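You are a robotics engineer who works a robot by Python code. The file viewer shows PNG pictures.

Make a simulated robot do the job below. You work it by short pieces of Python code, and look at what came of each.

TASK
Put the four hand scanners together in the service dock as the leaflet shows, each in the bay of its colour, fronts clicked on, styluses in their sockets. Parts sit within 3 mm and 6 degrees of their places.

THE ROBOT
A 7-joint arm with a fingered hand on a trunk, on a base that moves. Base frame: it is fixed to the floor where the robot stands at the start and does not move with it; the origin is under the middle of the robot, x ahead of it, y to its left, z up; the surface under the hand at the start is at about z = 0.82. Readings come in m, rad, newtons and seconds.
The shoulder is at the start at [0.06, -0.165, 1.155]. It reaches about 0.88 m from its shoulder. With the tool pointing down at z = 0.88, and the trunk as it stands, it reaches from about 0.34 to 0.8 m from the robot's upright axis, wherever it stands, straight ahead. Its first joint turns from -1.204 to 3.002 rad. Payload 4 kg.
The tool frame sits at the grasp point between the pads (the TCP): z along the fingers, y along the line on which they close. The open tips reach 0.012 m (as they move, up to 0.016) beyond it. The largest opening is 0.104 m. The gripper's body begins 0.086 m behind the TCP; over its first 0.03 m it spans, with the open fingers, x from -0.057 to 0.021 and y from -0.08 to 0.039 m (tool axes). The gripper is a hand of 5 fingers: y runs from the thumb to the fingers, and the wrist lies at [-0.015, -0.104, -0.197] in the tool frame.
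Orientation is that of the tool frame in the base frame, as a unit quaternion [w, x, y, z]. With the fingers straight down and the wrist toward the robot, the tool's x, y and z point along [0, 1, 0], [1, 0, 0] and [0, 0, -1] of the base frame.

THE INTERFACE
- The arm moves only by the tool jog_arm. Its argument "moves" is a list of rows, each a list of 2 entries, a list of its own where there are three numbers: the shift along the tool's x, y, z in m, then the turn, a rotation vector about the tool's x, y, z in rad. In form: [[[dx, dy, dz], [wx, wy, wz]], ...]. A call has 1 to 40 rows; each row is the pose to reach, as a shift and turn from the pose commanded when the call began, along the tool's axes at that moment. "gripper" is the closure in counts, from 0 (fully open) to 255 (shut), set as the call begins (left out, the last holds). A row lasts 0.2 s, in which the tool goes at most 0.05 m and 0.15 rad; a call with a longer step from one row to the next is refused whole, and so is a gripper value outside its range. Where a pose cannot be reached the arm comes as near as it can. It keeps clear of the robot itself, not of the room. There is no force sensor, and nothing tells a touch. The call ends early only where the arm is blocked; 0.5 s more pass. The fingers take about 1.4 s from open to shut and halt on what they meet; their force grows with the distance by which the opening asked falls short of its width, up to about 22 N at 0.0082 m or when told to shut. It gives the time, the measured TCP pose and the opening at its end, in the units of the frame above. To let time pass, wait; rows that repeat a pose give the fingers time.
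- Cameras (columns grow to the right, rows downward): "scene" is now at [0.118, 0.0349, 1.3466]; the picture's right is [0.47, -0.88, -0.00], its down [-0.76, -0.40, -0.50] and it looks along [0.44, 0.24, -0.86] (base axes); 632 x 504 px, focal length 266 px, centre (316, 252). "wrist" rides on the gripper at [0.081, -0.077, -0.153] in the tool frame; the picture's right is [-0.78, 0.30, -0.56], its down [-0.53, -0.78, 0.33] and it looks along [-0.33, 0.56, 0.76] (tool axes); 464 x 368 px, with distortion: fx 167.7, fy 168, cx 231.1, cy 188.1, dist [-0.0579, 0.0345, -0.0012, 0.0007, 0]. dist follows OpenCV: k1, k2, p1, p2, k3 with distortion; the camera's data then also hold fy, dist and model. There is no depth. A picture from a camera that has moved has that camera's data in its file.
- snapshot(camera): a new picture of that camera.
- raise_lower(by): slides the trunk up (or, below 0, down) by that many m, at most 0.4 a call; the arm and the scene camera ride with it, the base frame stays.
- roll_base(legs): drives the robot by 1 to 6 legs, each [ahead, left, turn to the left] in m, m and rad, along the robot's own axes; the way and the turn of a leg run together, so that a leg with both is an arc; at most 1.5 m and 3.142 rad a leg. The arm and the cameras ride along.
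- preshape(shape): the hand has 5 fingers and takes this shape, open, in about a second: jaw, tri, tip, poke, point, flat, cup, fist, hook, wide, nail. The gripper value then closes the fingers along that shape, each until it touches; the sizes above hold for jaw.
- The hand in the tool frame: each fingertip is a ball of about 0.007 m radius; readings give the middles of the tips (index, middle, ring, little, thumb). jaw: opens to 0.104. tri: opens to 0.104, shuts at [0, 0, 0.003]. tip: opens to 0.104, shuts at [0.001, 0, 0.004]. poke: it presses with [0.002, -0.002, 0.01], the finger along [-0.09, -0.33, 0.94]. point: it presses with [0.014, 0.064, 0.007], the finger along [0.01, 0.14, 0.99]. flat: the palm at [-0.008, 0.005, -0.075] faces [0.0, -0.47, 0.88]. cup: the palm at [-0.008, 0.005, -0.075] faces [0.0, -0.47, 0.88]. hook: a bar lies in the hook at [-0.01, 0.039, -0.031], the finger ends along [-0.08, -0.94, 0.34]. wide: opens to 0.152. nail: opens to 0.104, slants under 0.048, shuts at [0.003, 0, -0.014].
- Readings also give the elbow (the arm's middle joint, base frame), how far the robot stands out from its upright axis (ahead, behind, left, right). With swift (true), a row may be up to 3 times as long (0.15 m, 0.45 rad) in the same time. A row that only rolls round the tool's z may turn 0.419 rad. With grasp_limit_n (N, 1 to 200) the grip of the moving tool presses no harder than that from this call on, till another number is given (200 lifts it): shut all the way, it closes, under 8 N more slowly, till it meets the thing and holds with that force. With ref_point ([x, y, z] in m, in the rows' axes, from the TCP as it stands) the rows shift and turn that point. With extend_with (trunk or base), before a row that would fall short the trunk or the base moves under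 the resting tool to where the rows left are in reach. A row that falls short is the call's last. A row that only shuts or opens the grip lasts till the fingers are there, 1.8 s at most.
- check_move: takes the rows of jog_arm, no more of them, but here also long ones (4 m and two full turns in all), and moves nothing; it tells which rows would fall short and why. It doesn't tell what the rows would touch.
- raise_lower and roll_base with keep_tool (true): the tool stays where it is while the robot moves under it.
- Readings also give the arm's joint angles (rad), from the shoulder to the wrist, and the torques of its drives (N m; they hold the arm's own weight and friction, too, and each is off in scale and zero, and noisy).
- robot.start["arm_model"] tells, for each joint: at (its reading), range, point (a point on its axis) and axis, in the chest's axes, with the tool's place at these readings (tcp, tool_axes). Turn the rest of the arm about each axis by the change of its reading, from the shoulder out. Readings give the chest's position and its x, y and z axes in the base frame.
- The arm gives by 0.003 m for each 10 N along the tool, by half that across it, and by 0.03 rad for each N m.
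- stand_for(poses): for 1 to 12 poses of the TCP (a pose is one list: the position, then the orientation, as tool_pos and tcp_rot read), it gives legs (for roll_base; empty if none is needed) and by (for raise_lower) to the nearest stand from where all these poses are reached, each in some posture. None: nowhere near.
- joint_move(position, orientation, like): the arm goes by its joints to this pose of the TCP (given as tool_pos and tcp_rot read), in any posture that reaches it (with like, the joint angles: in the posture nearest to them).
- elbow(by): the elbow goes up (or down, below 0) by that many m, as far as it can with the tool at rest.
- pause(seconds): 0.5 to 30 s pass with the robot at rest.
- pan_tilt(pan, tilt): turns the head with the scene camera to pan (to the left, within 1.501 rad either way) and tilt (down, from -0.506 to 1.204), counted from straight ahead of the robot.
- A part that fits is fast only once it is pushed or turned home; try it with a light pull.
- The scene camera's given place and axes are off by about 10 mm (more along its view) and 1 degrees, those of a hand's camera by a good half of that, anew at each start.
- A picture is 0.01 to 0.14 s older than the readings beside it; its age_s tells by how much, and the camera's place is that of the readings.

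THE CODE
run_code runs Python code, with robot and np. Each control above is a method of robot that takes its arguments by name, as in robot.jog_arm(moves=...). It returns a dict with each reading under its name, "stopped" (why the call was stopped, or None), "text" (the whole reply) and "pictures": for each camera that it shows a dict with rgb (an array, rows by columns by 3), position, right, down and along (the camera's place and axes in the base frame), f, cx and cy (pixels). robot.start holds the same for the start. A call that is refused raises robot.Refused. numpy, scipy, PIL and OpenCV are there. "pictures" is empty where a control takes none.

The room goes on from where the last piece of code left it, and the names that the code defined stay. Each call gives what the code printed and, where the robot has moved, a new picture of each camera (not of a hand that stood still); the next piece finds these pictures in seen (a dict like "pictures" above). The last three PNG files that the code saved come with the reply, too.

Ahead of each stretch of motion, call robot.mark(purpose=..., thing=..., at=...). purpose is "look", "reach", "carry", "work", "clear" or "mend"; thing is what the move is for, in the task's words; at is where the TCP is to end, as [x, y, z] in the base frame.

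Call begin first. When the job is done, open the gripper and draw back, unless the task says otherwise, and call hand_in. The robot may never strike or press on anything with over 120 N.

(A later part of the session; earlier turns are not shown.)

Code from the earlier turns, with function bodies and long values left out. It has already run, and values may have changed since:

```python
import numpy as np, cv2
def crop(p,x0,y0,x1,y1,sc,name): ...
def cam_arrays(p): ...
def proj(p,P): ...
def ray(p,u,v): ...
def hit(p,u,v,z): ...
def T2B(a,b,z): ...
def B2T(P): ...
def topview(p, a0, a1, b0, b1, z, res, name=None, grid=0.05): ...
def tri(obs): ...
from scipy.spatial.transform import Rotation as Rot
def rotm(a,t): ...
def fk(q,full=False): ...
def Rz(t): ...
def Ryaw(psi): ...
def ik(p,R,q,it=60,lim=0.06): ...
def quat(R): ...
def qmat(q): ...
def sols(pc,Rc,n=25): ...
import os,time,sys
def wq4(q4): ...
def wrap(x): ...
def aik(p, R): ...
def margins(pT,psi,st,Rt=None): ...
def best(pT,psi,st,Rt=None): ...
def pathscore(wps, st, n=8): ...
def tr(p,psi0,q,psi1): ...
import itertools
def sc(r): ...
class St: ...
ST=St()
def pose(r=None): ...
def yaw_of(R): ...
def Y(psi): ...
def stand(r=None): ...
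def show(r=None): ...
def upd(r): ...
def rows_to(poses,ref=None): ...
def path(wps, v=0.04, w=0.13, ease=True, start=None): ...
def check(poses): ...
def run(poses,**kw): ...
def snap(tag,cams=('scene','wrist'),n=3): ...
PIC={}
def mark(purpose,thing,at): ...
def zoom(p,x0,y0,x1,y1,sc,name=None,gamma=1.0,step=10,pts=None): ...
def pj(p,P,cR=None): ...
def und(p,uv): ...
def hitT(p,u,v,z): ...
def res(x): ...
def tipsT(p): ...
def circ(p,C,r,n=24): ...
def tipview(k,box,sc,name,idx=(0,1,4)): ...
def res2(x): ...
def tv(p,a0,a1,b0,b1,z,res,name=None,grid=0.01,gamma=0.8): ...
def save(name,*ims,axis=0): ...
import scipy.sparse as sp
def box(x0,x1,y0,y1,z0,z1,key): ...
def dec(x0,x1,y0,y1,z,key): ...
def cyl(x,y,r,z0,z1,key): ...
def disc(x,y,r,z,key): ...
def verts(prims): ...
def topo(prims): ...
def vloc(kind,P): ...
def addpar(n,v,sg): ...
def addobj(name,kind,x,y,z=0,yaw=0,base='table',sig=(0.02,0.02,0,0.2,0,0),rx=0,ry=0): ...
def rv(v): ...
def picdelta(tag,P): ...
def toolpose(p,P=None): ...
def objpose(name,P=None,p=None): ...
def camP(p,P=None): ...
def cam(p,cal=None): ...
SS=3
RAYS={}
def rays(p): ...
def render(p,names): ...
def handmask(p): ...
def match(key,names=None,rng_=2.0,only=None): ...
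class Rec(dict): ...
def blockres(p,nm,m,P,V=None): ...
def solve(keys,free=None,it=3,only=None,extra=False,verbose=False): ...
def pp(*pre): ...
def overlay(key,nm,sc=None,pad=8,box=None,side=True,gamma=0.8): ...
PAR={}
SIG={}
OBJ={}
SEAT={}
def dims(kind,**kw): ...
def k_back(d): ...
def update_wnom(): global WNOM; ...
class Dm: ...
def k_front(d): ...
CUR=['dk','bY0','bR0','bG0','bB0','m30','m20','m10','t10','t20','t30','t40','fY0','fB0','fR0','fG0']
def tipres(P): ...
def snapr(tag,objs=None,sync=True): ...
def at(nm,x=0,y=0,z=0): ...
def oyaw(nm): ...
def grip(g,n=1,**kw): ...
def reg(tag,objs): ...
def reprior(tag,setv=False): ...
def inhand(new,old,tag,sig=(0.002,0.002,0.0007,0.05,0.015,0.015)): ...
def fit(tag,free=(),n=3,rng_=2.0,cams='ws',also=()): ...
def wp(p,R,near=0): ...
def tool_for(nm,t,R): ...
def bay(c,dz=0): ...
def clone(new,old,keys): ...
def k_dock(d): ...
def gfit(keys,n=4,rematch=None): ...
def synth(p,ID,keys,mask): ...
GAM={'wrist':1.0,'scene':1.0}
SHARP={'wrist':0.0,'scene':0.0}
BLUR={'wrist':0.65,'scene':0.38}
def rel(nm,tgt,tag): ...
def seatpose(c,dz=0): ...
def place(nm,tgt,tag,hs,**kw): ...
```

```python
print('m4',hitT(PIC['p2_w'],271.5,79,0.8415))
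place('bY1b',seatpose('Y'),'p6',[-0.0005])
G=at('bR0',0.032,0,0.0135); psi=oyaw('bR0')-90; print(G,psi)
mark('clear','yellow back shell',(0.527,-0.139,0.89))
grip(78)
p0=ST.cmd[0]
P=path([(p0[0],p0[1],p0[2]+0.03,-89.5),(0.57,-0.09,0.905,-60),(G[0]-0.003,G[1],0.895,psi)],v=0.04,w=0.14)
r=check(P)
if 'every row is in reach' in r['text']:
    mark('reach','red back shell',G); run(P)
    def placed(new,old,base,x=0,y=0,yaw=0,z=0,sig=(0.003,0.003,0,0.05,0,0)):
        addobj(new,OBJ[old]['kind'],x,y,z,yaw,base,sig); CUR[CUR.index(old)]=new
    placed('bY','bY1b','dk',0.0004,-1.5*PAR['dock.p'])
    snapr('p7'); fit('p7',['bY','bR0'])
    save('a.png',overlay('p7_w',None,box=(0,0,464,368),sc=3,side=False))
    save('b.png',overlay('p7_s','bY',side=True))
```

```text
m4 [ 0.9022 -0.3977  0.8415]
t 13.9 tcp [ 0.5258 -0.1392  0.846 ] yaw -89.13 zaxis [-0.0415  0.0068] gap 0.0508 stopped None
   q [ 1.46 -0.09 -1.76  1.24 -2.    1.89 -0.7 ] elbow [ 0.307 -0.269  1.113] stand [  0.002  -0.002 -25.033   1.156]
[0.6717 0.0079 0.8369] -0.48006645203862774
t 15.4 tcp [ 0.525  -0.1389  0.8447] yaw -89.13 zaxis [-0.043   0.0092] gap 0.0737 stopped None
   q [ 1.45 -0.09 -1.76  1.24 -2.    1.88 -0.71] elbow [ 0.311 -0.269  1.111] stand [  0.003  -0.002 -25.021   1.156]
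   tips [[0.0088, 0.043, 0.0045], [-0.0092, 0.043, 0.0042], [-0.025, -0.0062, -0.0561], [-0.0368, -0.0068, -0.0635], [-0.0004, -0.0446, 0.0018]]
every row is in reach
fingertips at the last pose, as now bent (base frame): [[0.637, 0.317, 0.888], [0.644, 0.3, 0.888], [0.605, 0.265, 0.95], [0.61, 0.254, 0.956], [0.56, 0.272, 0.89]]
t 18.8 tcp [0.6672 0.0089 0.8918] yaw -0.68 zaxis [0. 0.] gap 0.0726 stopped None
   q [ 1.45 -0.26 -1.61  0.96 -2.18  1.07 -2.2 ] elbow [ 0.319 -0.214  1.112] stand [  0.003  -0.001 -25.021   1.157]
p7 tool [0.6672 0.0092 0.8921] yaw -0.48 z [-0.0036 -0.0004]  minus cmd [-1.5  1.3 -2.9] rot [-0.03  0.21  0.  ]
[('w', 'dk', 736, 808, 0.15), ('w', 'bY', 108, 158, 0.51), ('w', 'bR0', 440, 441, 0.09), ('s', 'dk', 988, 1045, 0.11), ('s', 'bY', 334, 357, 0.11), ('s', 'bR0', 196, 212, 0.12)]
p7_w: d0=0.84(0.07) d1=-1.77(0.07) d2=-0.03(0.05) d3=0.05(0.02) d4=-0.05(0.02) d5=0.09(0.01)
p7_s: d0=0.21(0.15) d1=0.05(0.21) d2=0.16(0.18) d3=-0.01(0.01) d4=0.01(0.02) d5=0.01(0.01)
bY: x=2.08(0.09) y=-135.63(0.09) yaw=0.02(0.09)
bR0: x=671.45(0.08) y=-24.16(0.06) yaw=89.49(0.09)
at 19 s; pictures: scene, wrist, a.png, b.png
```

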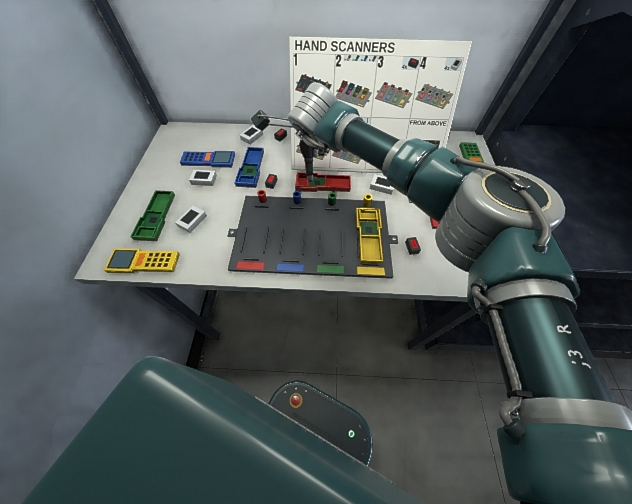

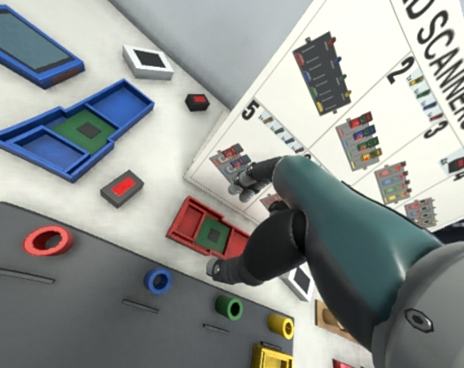

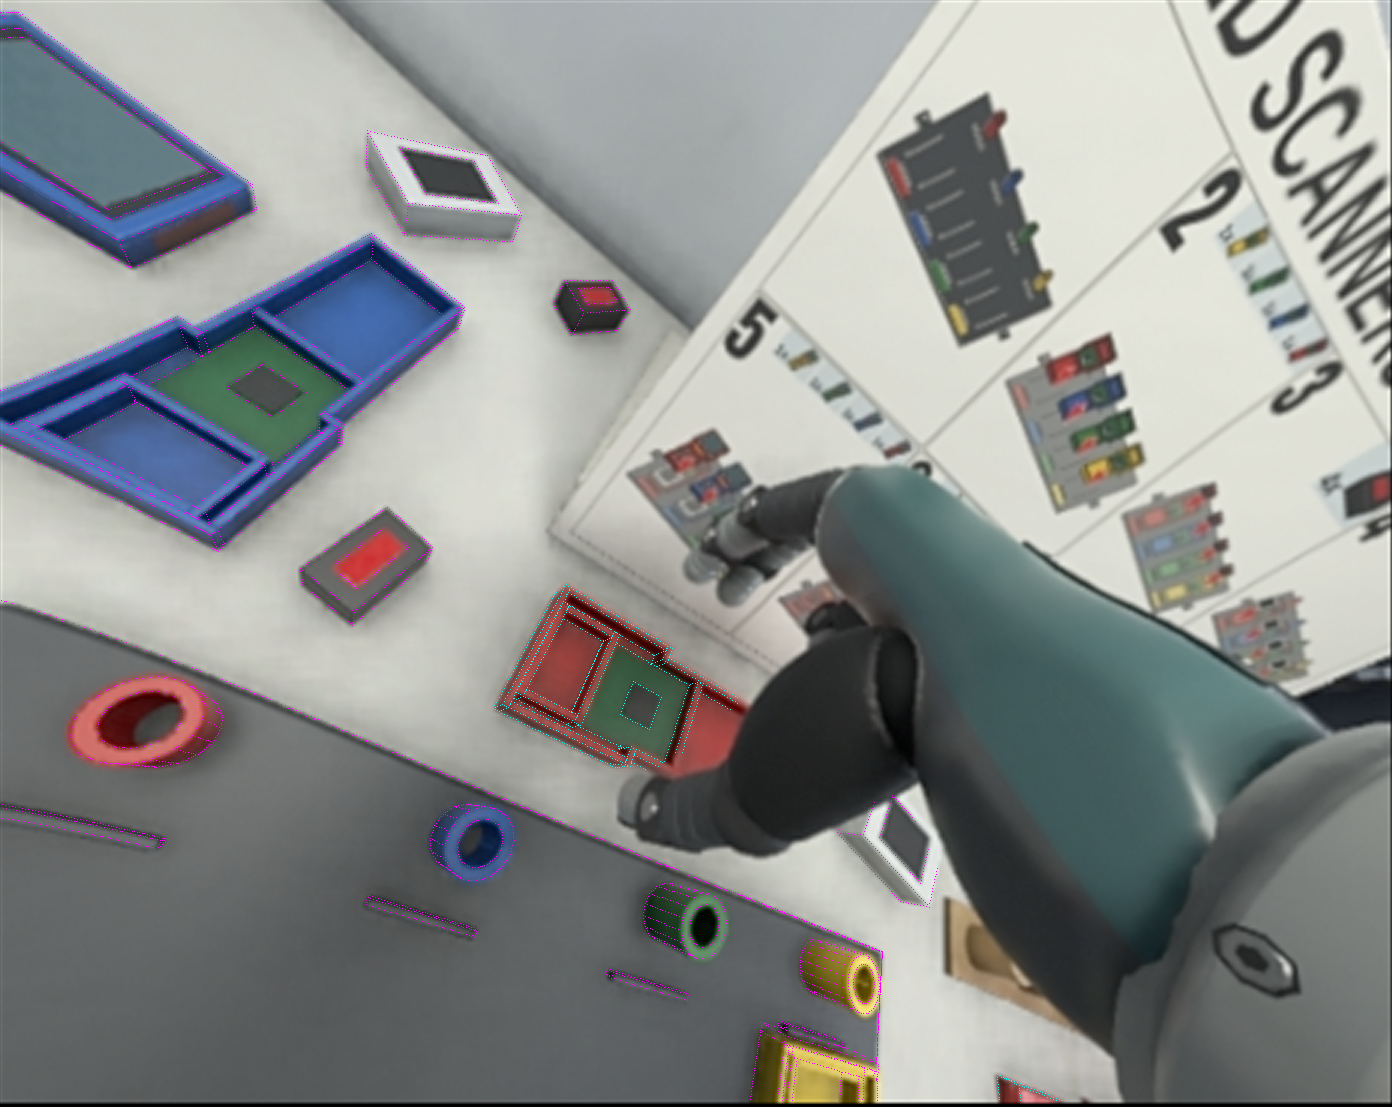

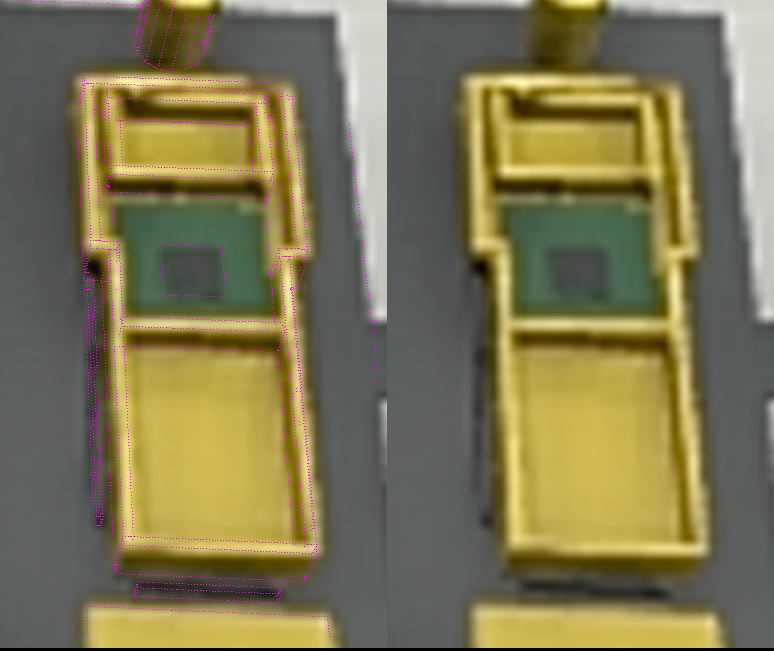

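```python
dims('dock',seat=(0.5,1.5)); SEAT['dock','back']=lambda P:P['dock.T']+P['dock.seat']
SIG['bY.rx']=SIG['bY.ry']=0.03
fit('p7',['bY','dock.seat'],n=4); pp('dock')
save('a.png',overlay('p7_w',None,box=(200,300,310,368),sc=7,side=True))
# leaflet corner
print('leaflet BL',tri([(PIC['p7_w'],183.3,177.5),(PIC['p1_w'],136.5,71.5)]))
def triT(obs):
    A=np.zeros((3,3));b=np.zeros(3); rs=[]
    for k,u,v in obs:
        p=PIC[k]; c,R=cam(p); d=R@und(p,np.array([u,v],float)); d/=np.linalg.norm(d); M=np.eye(3)-np.outer(d,d); A+=M; b+=M@c; rs.append((c,M))
    X=np.linalg.solve(A,b); return X,[round(float(np.linalg.norm(M@(X-c))),4) for c,M in rs]
print('BL',triT([('p7_w',183.3,177.5),('p1_w',136.5,71.5),('start_s',291.5,168.5)]))
print('TL',triT([('start_w',194.2,61.5),('start_s',290,36)]))
print('TR',triT([('start_w',286.4,117.3),('start_s',472,40.5),('p1_w',360.3,60.5)]))
print('BR',triT([('p5_w',160.5,46.5),('start_s',439.5,173)]))
save('b.png',zoom(PIC['p2_w'],245,55,305,115,12,gamma=0.7),zoom(PIC['p3_w'],245,50,305,110,12,gamma=0.7),axis=1)
```

```text
[('w', 'dk', 751, 795, 0.13), ('w', 'bY', 120, 146, 0.24), ('s', 'dk', 975, 1043, 0.11), ('s', 'bY', 304, 353, 0.12)]
p7_w: d0=0.87(0.07) d1=-1.81(0.07) d2=-0.03(0.05) d3=0.05(0.02) d4=-0.04(0.02) d5=0.10(0.01)
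p7_s: d0=0.14(0.15) d1=0.08(0.21) d2=0.13(0.18) d3=-0.01(0.01) d4=0.01(0.02) d5=0.01(0.01)
bY: x=3.14(0.11) y=-135.84(0.12) yaw=0.41(0.10) rx=0.28(0.26) ry=-1.34(0.19)
dock.seat: 
dock: T=8.02(0.09) x0=-103.60(0.11) x1=118.21(0.13) W=367.96(0.37) p=89.63(0.09) g=51.16(0.08) e=154.57(0.17) r=1.67(0.04) r0=-59.02(0.11) r1=14.51(0.21) h=4.61(0.06) ew=35.41(0.16) l0=-99.13(0.14) l1=-82.48(0.12) lw=59.61(0.19) sx=102.37(0.11) sr=10.06(0.03) sh=28.13(0.09) hr=6.60(0.04) tl=22.54(0.08) tx=0.77(0.09) tw=24.92(0.12) th=0.47(0.12) z0=0.06(0.11) z1=1.52(0.07) seat=-1.21(0.20)
leaflet BL (array([0.6187, 0.3671, 0.8282]), [0.0004, 0.0004])
BL (array([0.7261, 0.0663, 0.8254]), [0.0002, 0.0013, 0.0014])
TL (array([0.8775, 0.0636, 1.0846]), [0.0011, 0.0011])
TR (array([ 0.8673, -0.3521,  1.0874]), [0.0005, 0.0009, 0.001])
BR (array([ 0.725 , -0.3558,  0.8217]), [0.0022, 0.0022])
at 19 s; pictures: a.png, b.png
```

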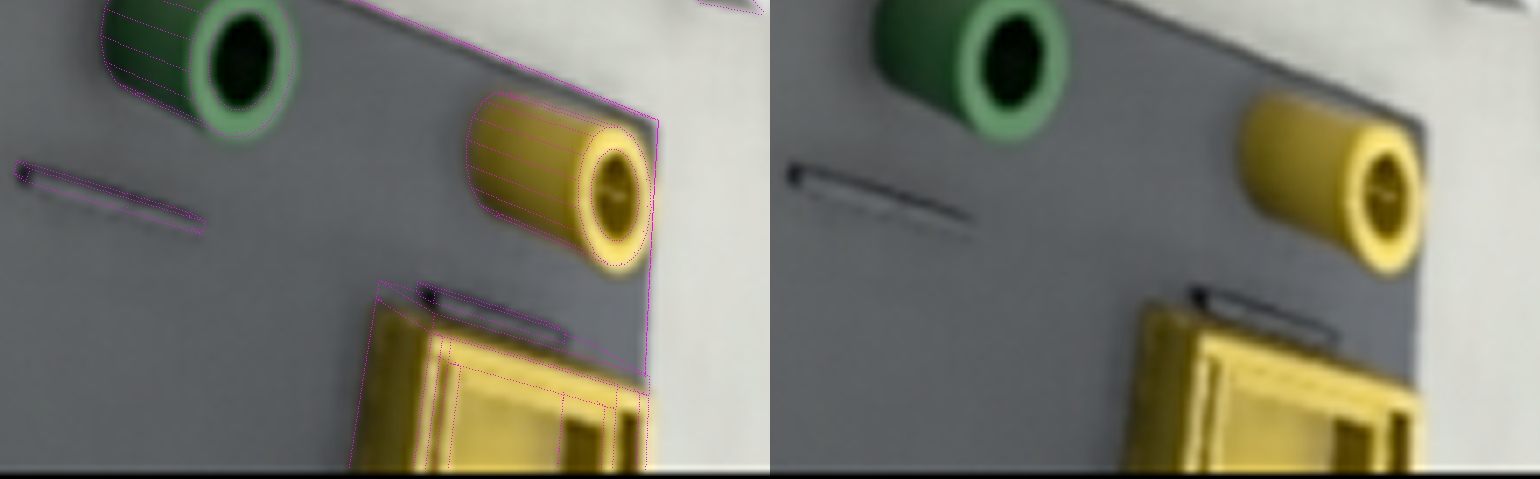

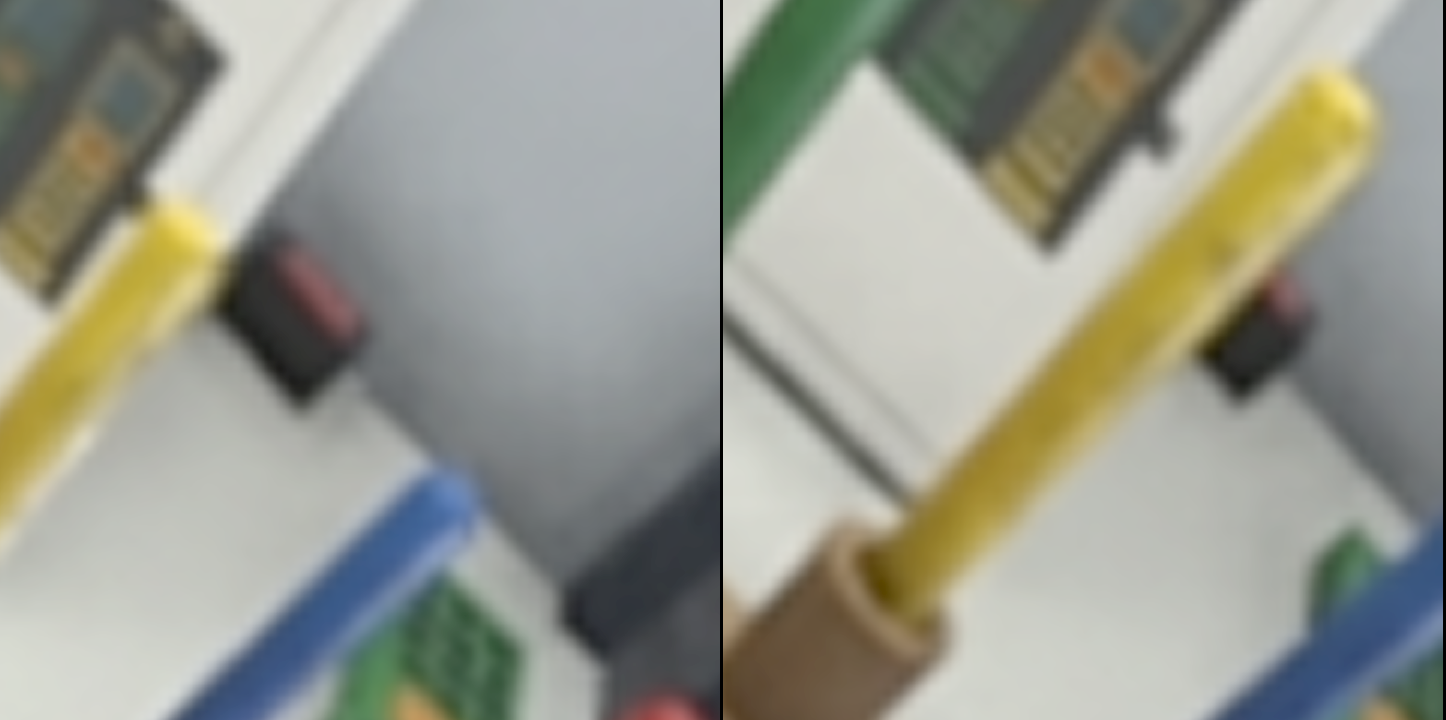

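```python
SIG['bY.rx']=SIG['bY.ry']=0; PAR['bY.rx']=PAR['bY.ry']=0
for seat in (-1,0,1,2):
    PAR['dock.seat']=seat/1000; PAR['bY.x']=0.002-0.00073*seat; PAR['bY.y']=-0.135; PAR['bY.yaw']=0
    for i in range(2):
        for k in ('p7_w','p7_s'): match(k,only=['bY'],rng_=2)
        st_=solve(['p7_w','p7_s'],free=['bY'],only=['bY'])
    print(seat,st_,PIC['p7_w']['perr'],PIC['p7_s']['perr']); pp('bY')
PAR['dock.seat']=0.0008; PAR['bY.x']=0.001; PAR['bY.y']=-0.135; PAR['bY.yaw']=0
update_wnom()
for t in ('start','p1','p2','p3','p4','p5','p6','p7'): reprior(t)
KEYS=['start_s','start_w','p1_w','p2_s','p2_w','p3_w','p5_w','p5_s','p6_w','p7_w','p7_s']
st_=gfit(KEYS,4)
pp('wrist','scene','table','back','dock','mod','bat','front',*CUR,'bY1b',*KEYS)
save('a.png',overlay('p7_w',None,box=(200,300,310,368),sc=7,side=True))
```

```text
-1 [('p7_w', 'bY', 110, 148, 0.33), ('p7_s', 'bY', 333, 362, 0.12)] 5.317106246948242 9.767380714416504
bY: x=2.70(0.06) y=-135.53(0.08) yaw=0.32(0.09)
0 [('p7_w', 'bY', 110, 142, 0.67), ('p7_s', 'bY', 346, 362, 0.12)] 5.353241920471191 9.7152099609375
bY: x=2.18(0.08) y=-135.51(0.07) yaw=0.15(0.09)
1 [('p7_w', 'bY', 116, 124, 0.17), ('p7_s', 'bY', 333, 353, 0.1)] 5.2365803718566895 9.666500091552734
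bY: x=0.64(0.06) y=-135.26(0.07) yaw=0.23(0.07)
2 [('p7_w', 'bY', 116, 128, 0.16), ('p7_s', 'bY', 347, 363, 0.11)] 5.228138446807861 9.655415534973145
bY: x=0.60(0.05) y=-134.91(0.07) yaw=0.50(0.07)
[ 0.0808 -0.0766 -0.1528] [0.0008 0.0009 0.0007] 8
0 13 0.126; 1 26 0.124; 2 41 0.121; 3 56 0.122; 
wrist: c0=1.17(0.40) c1=-1.89(0.34) c2=8.76(0.52) c3=0.36(0.04) c4=0.41(0.03) c5=0.33(0.05)
scene: c0=5.62(0.60) c1=-9.73(0.50) c2=-4.23(0.76) c3=0.86(0.03) c4=0.62(0.04) c5=0.39(0.06)
table: z=822.87(0.60)
back: L=149.46(0.14) HL=59.30(0.10) w=2.53(0.02) H=14.52(0.06) W=47.31(0.07) HW=57.14(0.07) px=56.88(0.06) pl=23.84(0.06) pw=37.84(0.07) v=2.99(0.04) f=3.42(0.08) dx=-7.80(0.08) dh=12.47(0.12) ph=12.71(0.07) cw=41.45(0.14) cz=5.06(0.10) kx=16.23(0.16) k=16.55(0.20)
dock: T=8.31(0.07) x0=-104.05(0.10) x1=118.05(0.10) W=368.00(0.31) p=89.64(0.08) g=51.07(0.07) e=154.14(0.14) r=1.77(0.03) r0=-59.24(0.11) r1=14.33(0.20) h=4.58(0.05) ew=35.30(0.13) l0=-99.37(0.12) l1=-82.65(0.11) lw=59.62(0.20) sx=102.10(0.09) sr=10.12(0.02) sh=28.11(0.08) hr=6.63(0.02) tl=22.59(0.08) tx=0.52(0.08) tw=25.28(0.12) th=0.51(0.11) z0=0.36(0.10) z1=1.64(0.06) seat=1.13(0.15)
mod: L=35.67(0.12) W=21.86(0.07) H=18.27(0.11) l=22.74(0.33) w=10.70(0.19)
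bat: L=61.85(0.10) W=39.92(0.08) H=18.27(0.06) l=39.40(0.10) w=27.43(0.09)
front: L=149.76(0.17) HL=58.87(0.13) W=48.15(0.11) HW=58.05(0.13) H=11.45(0.06) sx=44.32(0.08) bl=50.38(0.14) bw=47.60(0.13) sl=43.46(0.13) sw=41.88(0.13) ox=2.74(0.16) ol=13.36(0.29) ow=32.23(0.40) kh=0.81(0.06) kx=-17.11(0.10) kp=13.92(0.05) kq=13.04(0.07) kl=8.42(0.10) kw=9.00(0.11)
dk: x=495.38(0.36) y=-2.52(0.33) yaw=-0.41(0.06)
bY: x=0.39(0.07) y=-135.14(0.15) yaw=0.38(0.08)
bR0: x=670.51(0.37) y=-23.49(0.36) yaw=89.64(0.07)
bG0: x=540.60(0.71) y=396.71(0.56) yaw=179.10(0.08)
bB0: x=725.65(0.54) y=184.82(0.47) yaw=177.74(0.07)
m30: x=472.33(0.32) y=-238.80(0.31) yaw=9.83(0.20)
m20: x=667.05(0.47) y=118.56(0.41) yaw=-12.74(0.28)
m10: x=868.59(0.60) y=114.53(0.55) yaw=-32.27(0.67)
t10: x=865.72(0.64) y=205.76(0.58) yaw=-33.01(0.28)
t20: x=671.81(0.64) y=307.87(0.53) yaw=88.18(0.29)
t30: x=528.16(0.61) y=300.25(0.50) yaw=-26.45(0.23)
t40: x=668.56(0.33) y=-186.28(0.34) yaw=71.58(0.11)
fY0: x=408.06(0.69) y=378.22(0.57) yaw=91.02(0.09)
fB0: x=753.87(0.67) y=317.00(0.57) yaw=-88.49(0.10)
fR0: x=554.06(0.38) y=-373.44(0.35) yaw=-90.34(0.09)
fG0: x=781.04(0.50) y=-463.88(0.50) yaw=179.56(0.12)
bY1b: x=-31.56(0.33) y=2.19(0.34) z=-15.60(0.62) yaw=-1.16(0.10) rx=-0.43(0.30) ry=-2.43(0.18)
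start_s: d0=0.10(0.24) d1=0.13(0.26) d2=-0.03(0.24) d3=-0.01(0.02) d4=0.00(0.02) d5=-0.00(0.02)
start_w: d0=-1.62(0.37) d1=-0.91(0.35) d2=-0.68(0.35) d3=-0.02(0.03) d4=0.05(0.03) d5=0.01(0.02)
p1_w: d0=0.79(0.24) d1=0.98(0.24) d2=-0.07(0.21) d3=0.07(0.02) d4=0.02(0.02) d5=0.01(0.02)
p2_s: d0=-0.17(0.24) d1=-0.10(0.26) d2=0.05(0.24) d3=0.00(0.02) d4=-0.01(0.02) d5=-0.00(0.02)
p2_w: d0=-0.50(0.32) d1=1.19(0.30) d2=-0.19(0.22) d3=-0.05(0.02) d4=-0.05(0.02) d5=0.06(0.02)
p3_w: d0=0.91(0.31) d1=0.33(0.29) d2=0.91(0.22) d3=-0.06(0.02) d4=0.01(0.02) d5=0.00(0.02)
p5_w: d0=-0.67(0.33) d1=-0.01(0.32) d2=0.08(0.21) d3=-0.04(0.02) d4=-0.06(0.02) d5=-0.10(0.02)
p5_s: d0=0.04(0.26) d1=-0.17(0.29) d2=0.04(0.27) d3=0.01(0.02) d4=0.01(0.02) d5=0.00(0.02)
p6_w: d0=-0.54(0.33) d1=0.85(0.32) d2=-0.39(0.21) d3=0.04(0.02) d4=0.01(0.02) d5=-0.07(0.02)
p7_w: d0=0.34(0.36) d1=-0.61(0.36) d2=-0.04(0.20) d3=0.04(0.02) d4=-0.03(0.03) d5=0.08(0.02)
p7_s: d0=0.08(0.26) d1=0.10(0.29) d2=-0.06(0.27) d3=-0.00(0.02) d4=0.00(0.02) d5=0.00(0.02)
at 19 s; pictures: a.png
```

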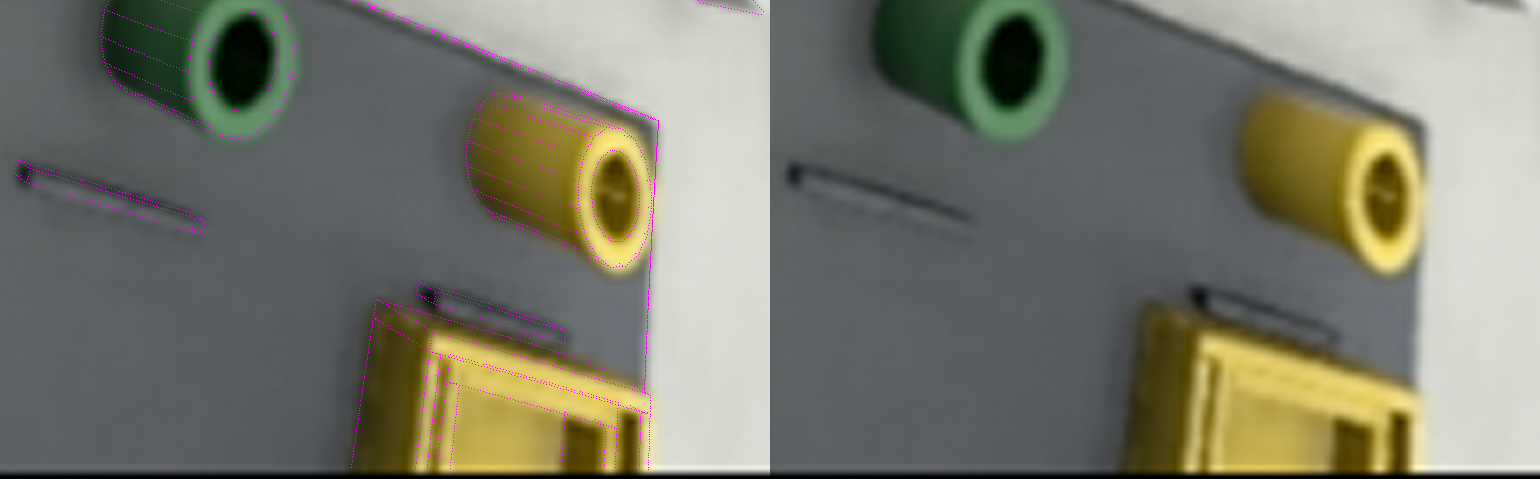

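```python
def seatpose(c,dz=0):
    t,R=bay(c,dz+PAR['dock.seat']); return t+R@np.array([0.0004,0,0]),R
BAY={c:bay(c)[0][1] for c in 'RBGY'}; print(BAY)
def tr(p,psi0,q,psi1,mid=None):
    if mid is None: mid=((p[0]+q[0])/2,(p[1]+q[1])/2); mid=(max(mid[0],0.57),mid[1])
    return [(*p,0.837,psi0),(*p,0.88,psi0),(*mid,0.91,(psi0+psi1)/2),(*q,0.88,psi1),(*q,0.85,psi1)]
JOBS={'bR':tr((0.671,0.008),0,(0.528,BAY['R']),-90),'bG':tr((0.509,0.397),89,(0.528,BAY['G']),-90),'bG2':tr((0.509,0.397),-91,(0.528,BAY['G']),90),'bB':tr((0.694,0.186),88,(0.528,BAY['B']),-90),'bB2':tr((0.694,0.186),-92,(0.528,BAY['B']),90),
'm1':tr((0.869,0.1145),-32,(0.5525,BAY['R']),90),'m1b':tr((0.869,0.1145),-32,(0.5525,BAY['B']),-90),'m2':tr((0.667,0.1186),77,(0.5525,BAY['R']),0),'m3':tr((0.472,-0.239),10,(0.5525,BAY['G']),90),
't1':tr((0.866,0.206),57,(0.4555,BAY['B']),90),'t3':tr((0.528,0.3),64,(0.4555,BAY['R']),90),'fY':tr((0.408,0.378),1,(0.495,BAY['Y']),-90),'fY2':tr((0.408,0.378),181,(0.495,BAY['Y']),90),'fB':tr((0.754,0.317),1,(0.495,BAY['B']),90),'fR':tr((0.554,-0.373),0,(0.495,BAY['R']),90)}
K=list(JOBS); t0=time.time(); RES={}
for st in itertools.product([0.0,0.04,0.08],[0.14,0.2,0.26],[5,15,25,35],[1.156,1.23]):
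    RES[st]=np.array([pathscore(j,st) for j in JOBS.values()])
def sc(r):
    d=dict(zip(K,r)); return min(d['bR'].max(),max(d['bG'][1],d['bG2'][1]),max(d['bB'][1],d['bB2'][1]),max(d['m1'][1],d['m1b'][1]),d['t1'][1],d['t3'][1],d['fB'][1],d['fR'][1],max(d['fY'][1],d['fY2'][1]))
print(' '*24,'|'.join('%9s'%k for k in JOBS))
for st in sorted(RES,key=lambda s_:-sc(RES[s_]))[:14]:
    print('%24s'%str(st),'|'.join('%4d %4d'%tuple(np.maximum(r*100,-99)) for r in RES[st]))
```

```text
{'R': np.float64(0.13193123268878976), 'B': np.float64(0.04229714683428202), 'G': np.float64(-0.047336939020225725), 'Y': np.float64(-0.13697102487473345)}
                                bR|       bG|      bG2|       bB|      bB2|       m1|      m1b|       m2|       m3|       t1|       t3|       fY|      fY2|       fB|       fR
   (0.08, 0.2, 25, 1.23)   28  -11|  18   18| -99   -9| -99    2| -99   23| -99   54|  28    8| -14   16|  37   24|  18   18| -14   23|  15   15|  36   36| -15   42|  34   34
  (0.08, 0.26, 25, 1.23)   28   -1|  14   14| -99  -12| -99   15| -99   27| -99   59|  31   17|   0   16|  39   28|  19   19|  -7   28|   9    9|  32   32|  -7   41|  38   38
 (0.08, 0.26, 15, 1.156)   27   -3| -99   15| -99   -4| -99   14| -99   28| -99   56|  23   19| -11   12|  40   16|  11   11| -27   24|   8    8|  35   35| -23   44|  33   33
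   (0.08, 0.2, 35, 1.23)   14  -13|  10   10| -99  -14| -99    4| -99   19| -99   49|  24    7|  -8   10|  39   23|  30   26| -11   19|   9    9|  28   28|  -4   30|  28   28
  (0.08, 0.14, 35, 1.23)   22  -23|  15    9| -99   -9| -99   -9| -99   17| -99   46|  28   -2| -19   14|  38   21|  22   22| -19   16|   7    7|  28   28|  -7   33|  27   27
  (0.08, 0.26, 35, 1.23)    9   -2|   8    8| -99  -27| -99   16| -99   24|  -5   42|  17   17|   2   11|  41   23|  38   25|   1   24|   0    0|  22   22|   3   28|  33   28
 (0.08, 0.14, 25, 1.156)   27  -20|  14    6| -99   -4| -99  -11| -99   20| -99   45|  25   -4| -26   11|  34   10|  16   16| -35   12|  -6   -6|  23   23| -28   28|  13   17
  (0.08, 0.14, 25, 1.23)   25  -21|  24    7| -99   -5| -99   -8| -99   23| -99   53|  30   -1| -27   21|  35   23|   6    6| -24   22|  10   10|  38   38| -31   37|  25   32
  (0.08, 0.2, 15, 1.156)   28  -11|  -5   18| -99   -7| -99    2| -99   28| -99   54|  28    8| -26   15|  34   13|   6    6| -38   20|   2    2|  36   36| -31   40|  25   31
  (0.08, 0.2, 25, 1.156)   23  -26|   2    2| -99   -4| -99    0| -99   20| -99   46|  21    6| -12    6|  43   17|  22   22| -25   13|  -5   -5|  20   20| -17   31|  20   20
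 (0.08, 0.26, 25, 1.156)   12   -5|  -3    2| -99   -9| -99    7| -99   22| -99   51|  16   16|   5    5|  46   25|  31   19| -12   19| -99  -99|  23   23|  -9   25|  27   21
 (0.04, 0.26, 35, 1.156)    0   -3| -99    1| -99  -10| -99    7| -99   24| -99   34|  20   13|  12   12|  50   30|  14   14|   7   18| -99  -99|  17   17|   8   18|  41   20
  (0.04, 0.2, 35, 1.156)    3   -7| -10   -1| -99   -6| -99    6| -99   24| -99   44|   8    8|   8   12|  48   31|  17   17|  -6   21|  -2   -2|  20   20|   0   21|  30   16
 (0.04, 0.14, 35, 1.156)   19  -18|  -4   -4| -99   -2| -99   -3| -99   27| -99   52|  20    4|  -7   15|  44   24|  10   10| -15   19|  -8   -8|  18   18|  -6   26|  17   14
at 19 s; pictures: none, as the robot has not moved
```

```python
ST.cmd=toolpose(PIC['p7_w'])
G=at('bR0',0.032,0,0.0138); psi=oyaw('bR0')-90; print(G,psi)
P=path([(G[0],G[1],G[2]+0.025,psi),(*G,psi)],v=0.025)
r=check(P)
if 'every row is in reach' in r['text']:
    mark('reach','red back shell',G); run(P,gripper=88); print(ST.r['fingertips'])
    snapr('p8',sync=False); fit('p8',['bR0'],n=2,cams='w')
    t,R=toolpose(PIC['p8_w']); print('tool-G',((t-G)*1000).round(1),yaw_of(R)-psi)
```

```text
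[0.6707 0.0085 0.8367] -0.3608325387764637
every row is in reach
fingertips at the last pose, as now bent (base frame): [[0.64, 0.317, 0.833], [0.647, 0.302, 0.833], [0.608, 0.267, 0.892], [0.612, 0.256, 0.898], [0.564, 0.274, 0.834]]
t 20.0 tcp [0.6708 0.0105 0.8359] yaw -0.68 zaxis [0. 0.] gap 0.0685 stopped None
   q [ 1.36 -0.3  -1.67  0.86 -2.22  0.97 -2.19] elbow [ 0.316 -0.201  1.09 ] stand [  0.003  -0.    -25.021   1.157]
[[0.0088, 0.0412, 0.0046], [-0.0092, 0.0414, 0.0039], [-0.025, -0.0068, -0.0553], [-0.0358, -0.0081, -0.0613], [-0.0005, -0.0422, 0.003]]
p8 tool [0.6708 0.0103 0.836 ] yaw -0.57 z [-0.0012  0.0015]  minus cmd [ 0.1  1.8 -0.6] rot [ 0.09  0.07 -0.21]
[('w', 'dk', 755, 836, 0.15), ('w', 'bR0', 431, 448, 0.16)]
p8_w: d0=0.80(0.04) d1=-0.24(0.05) d2=0.45(0.04) d3=0.02(0.02) d4=0.08(0.02) d5=0.07(0.01)
bR0: x=670.49(0.06) y=-23.57(0.06) yaw=89.54(0.06)
tool-G [ 1.   1.4 -0. ] -0.14441129313359857
at 20 s; pictures: scene, wrist
```

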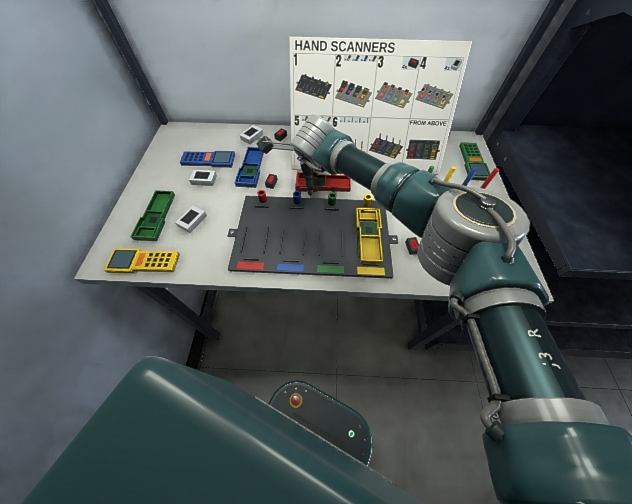

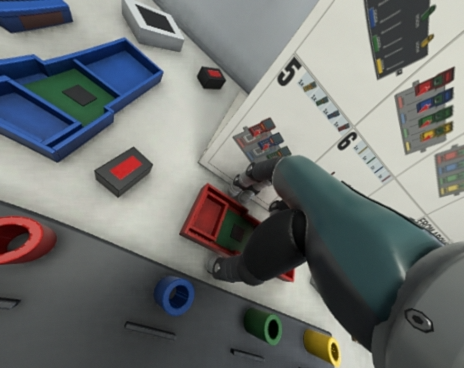

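```python
grip(255,grasp_limit_n=15)
inhand('bR1','bR0','p8',sig=(0.002,0.002,0.002,0.05,0.04,0.04)); PAR['bR1.y']=0.002
mark('carry','red back shell',seatpose('R',0.015)[0]+[0.032,0,0])
r=upd(robot.raise_lower(by=0.07)); show(); print(r['fingertips'])
snapr('p9'); fit('p9',['bR1'],n=4)
save('a.png',overlay('p9_w',None,box=(150,150,330,300),sc=6,side=False))
def leg_to(a,b,h):
    s0=stand(); th=np.radians(h-s0[2]); d=Rz(-np.radians(s0[2])-th/2)@np.array([a-s0[0],b-s0[1],0])/np.sinc(th/2/np.pi)
    return [float(d[0]),float(d[1]),float(th)]
print(leg_to(0.08,0.21,24))
```

```text
t 21.5 tcp [0.6707 0.0103 0.8358] yaw -0.68 zaxis [0. 0.] gap 0.0514 stopped None
   q [ 1.36 -0.29 -1.67  0.86 -2.22  0.97 -2.19] elbow [ 0.316 -0.199  1.089] stand [  0.003  -0.    -25.021   1.157]
   tips [[0.0085, 0.0321, 0.0044], [-0.0092, 0.0329, 0.0034], [-0.0248, -0.0058, -0.0608], [-0.036, -0.008, -0.066], [-0.0002, -0.0353, 0.0034]]
t 22.9 tcp [0.6714 0.0087 0.9048] yaw -0.68 zaxis [-0.0017 -0.0011] gap 0.0509 stopped None
   q [ 1.35 -0.29 -1.66  0.86 -2.23  0.98 -2.2 ] elbow [ 0.317 -0.203  1.154] stand [  0.003  -0.001 -25.021   1.226]
[[0.0085, 0.0321, 0.0044], [-0.0093, 0.0317, 0.0033], [-0.0246, -0.0043, -0.065], [-0.0369, -0.0062, -0.0715], [0.0011, -0.0351, 0.0032]]
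p9 tool [0.6717 0.0096 0.9045] yaw -0.60 z [-0.0028  0.0021]  minus cmd [ 1.   1.1 67.8] rot [ 0.12  0.16 -0.24]
[('w', 'dk', 797, 809, 0.1), ('w', 'bR1', 395, 400, 0.14), ('s', 'dk', 940, 983, 0.11), ('s', 'bR1', 47, 55, 0.09)]
p9_w: d0=-1.12(0.08) d1=-1.09(0.07) d2=0.48(0.04) d3=-0.10(0.01) d4=0.05(0.02) d5=0.05(0.01)
p9_s: d0=-0.36(0.18) d1=0.08(0.21) d2=0.06(0.18) d3=-0.00(0.01) d4=-0.02(0.02) d5=0.01(0.01)
bR1: x=-34.00(0.13) y=1.71(0.14) z=-14.29(0.20) yaw=0.17(0.07) rx=0.11(0.27) ry=-1.51(0.14)
[0.07701988652768281, 0.21820534396762442, 0.8555790204786391]
at 23 s; pictures: scene, wrist, a.png
```

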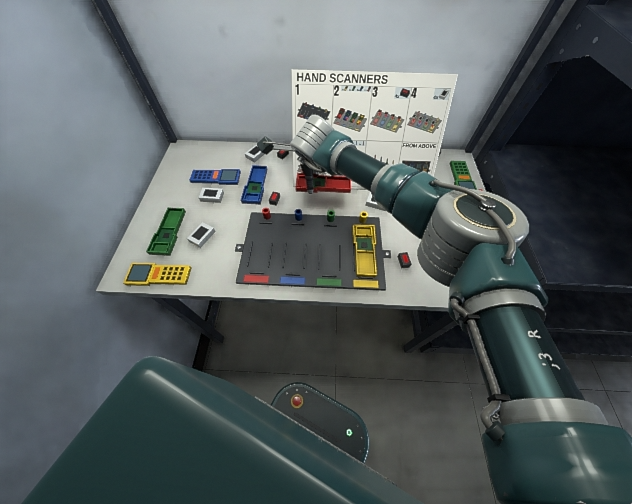

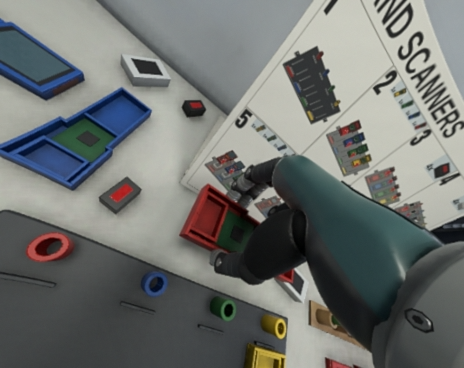

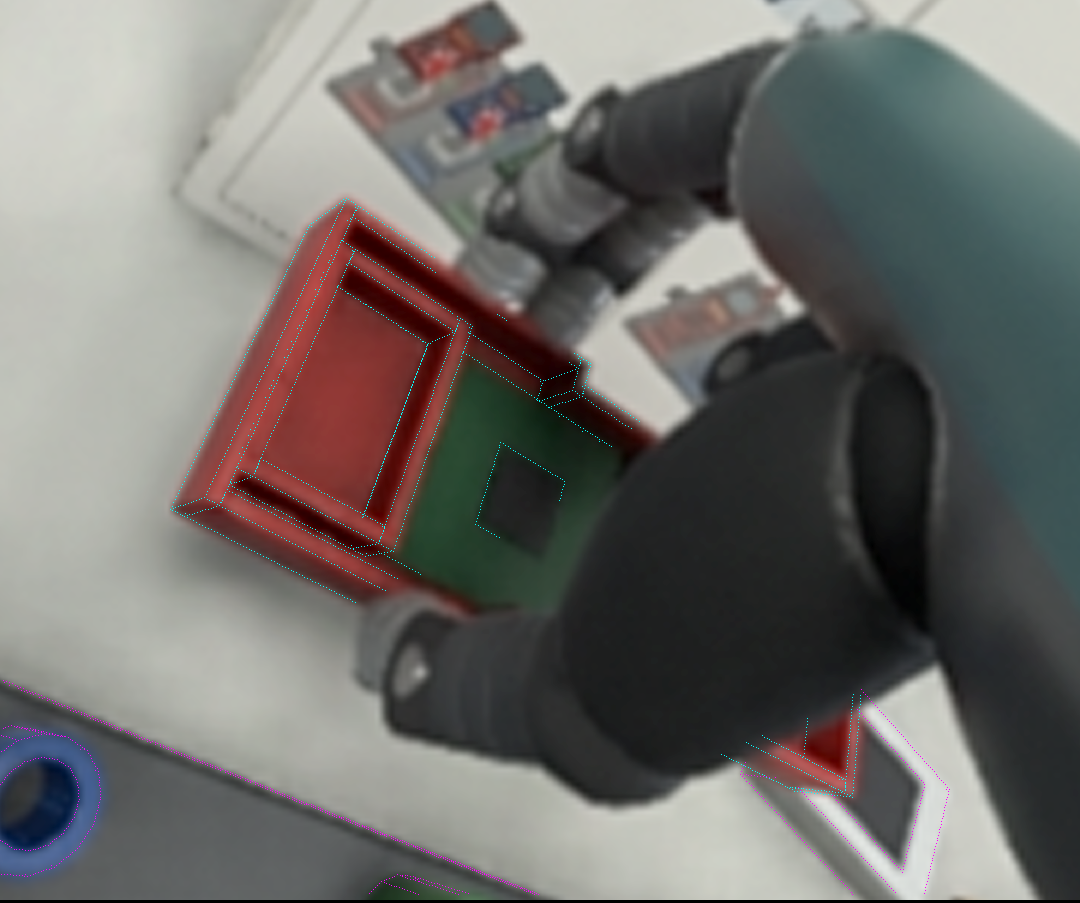

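```python
r=upd(robot.roll_base(legs=[leg_to(0.08,0.21,24)],keep_tool=True)); print(r['text']); show()
r=upd(robot.pan_tilt(pan=-0.77,tilt=1.0)); show()
snapr('p10')
save('a.png',overlay('p10_s',None,box=(60,100,560,380),sc=3,side=False))
save('b.png',overlay('p10_w',None,box=(0,0,464,368),sc=3,side=False))
```

```text
clock: 30.4
tool_pos: [0.6009, 0.2942, 0.9067]
tcp_rot: [0.0, 0.537, 0.843, 0.0]
finger_gap: 0.0502
shape: tri
fingertips: [[0.0098, 0.0324, 0.0042], [-0.0093, 0.0317, 0.0033], [-0.0246, -0.0043, -0.065], [-0.0369, -0.0062, -0.0715], [-0.0004, -0.0365, 0.0033]]
joint angles: [1.283, 1.569, -1.662, 1.991, -2.375, 0.887, -1.939]
joint torques: [7.89, 3.7, 7.55, 0.14, -0.55, -0.41, -0.02]
elbow: [0.413, -0.048, 1.2181]
trunk travel left (down, up): [-0.719, 0.191]
robot x, y, heading: [-0.0252, 0.2236, 0.863]
stands out: [0.521, 0.24, 0.24, 0.574]
chest position: [-0.0184, 0.2202, 1.223]
chest axes: [[0.6524, 0.7579, -0.0013], [-0.7579, 0.6524, 0.0041], [0.0039, -0.0016, 1.0]]
head pan, tilt: [0.487, 1.044]
t 30.4 tcp [0.6689 0.0124 0.9067] yaw -0.02 zaxis [0. 0.] gap 0.0502 stopped None
   q [ 1.28  1.57 -1.66  1.99 -2.38  0.89 -1.94] elbow [ 0.354 -0.218  1.218] stand [ 0.076  0.207 24.257  1.223]
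t 32.2 tcp [0.6688 0.0123 0.9069] yaw -0.02 zaxis [0. 0.] gap 0.0502 stopped None
   q [ 1.28  1.57 -1.66  1.99 -2.38  0.89 -1.94] elbow [ 0.354 -0.218  1.218] stand [ 0.077  0.207 24.249  1.223]
p10 tool [0.6693 0.0117 0.907 ] yaw -0.01 z [ 0.0003 -0.0009]  minus cmd [-2.5  2.1  2.5] rot [-0.17 -0.18  0.59]
at 32 s; pictures: scene, wrist, a.png, b.png
```

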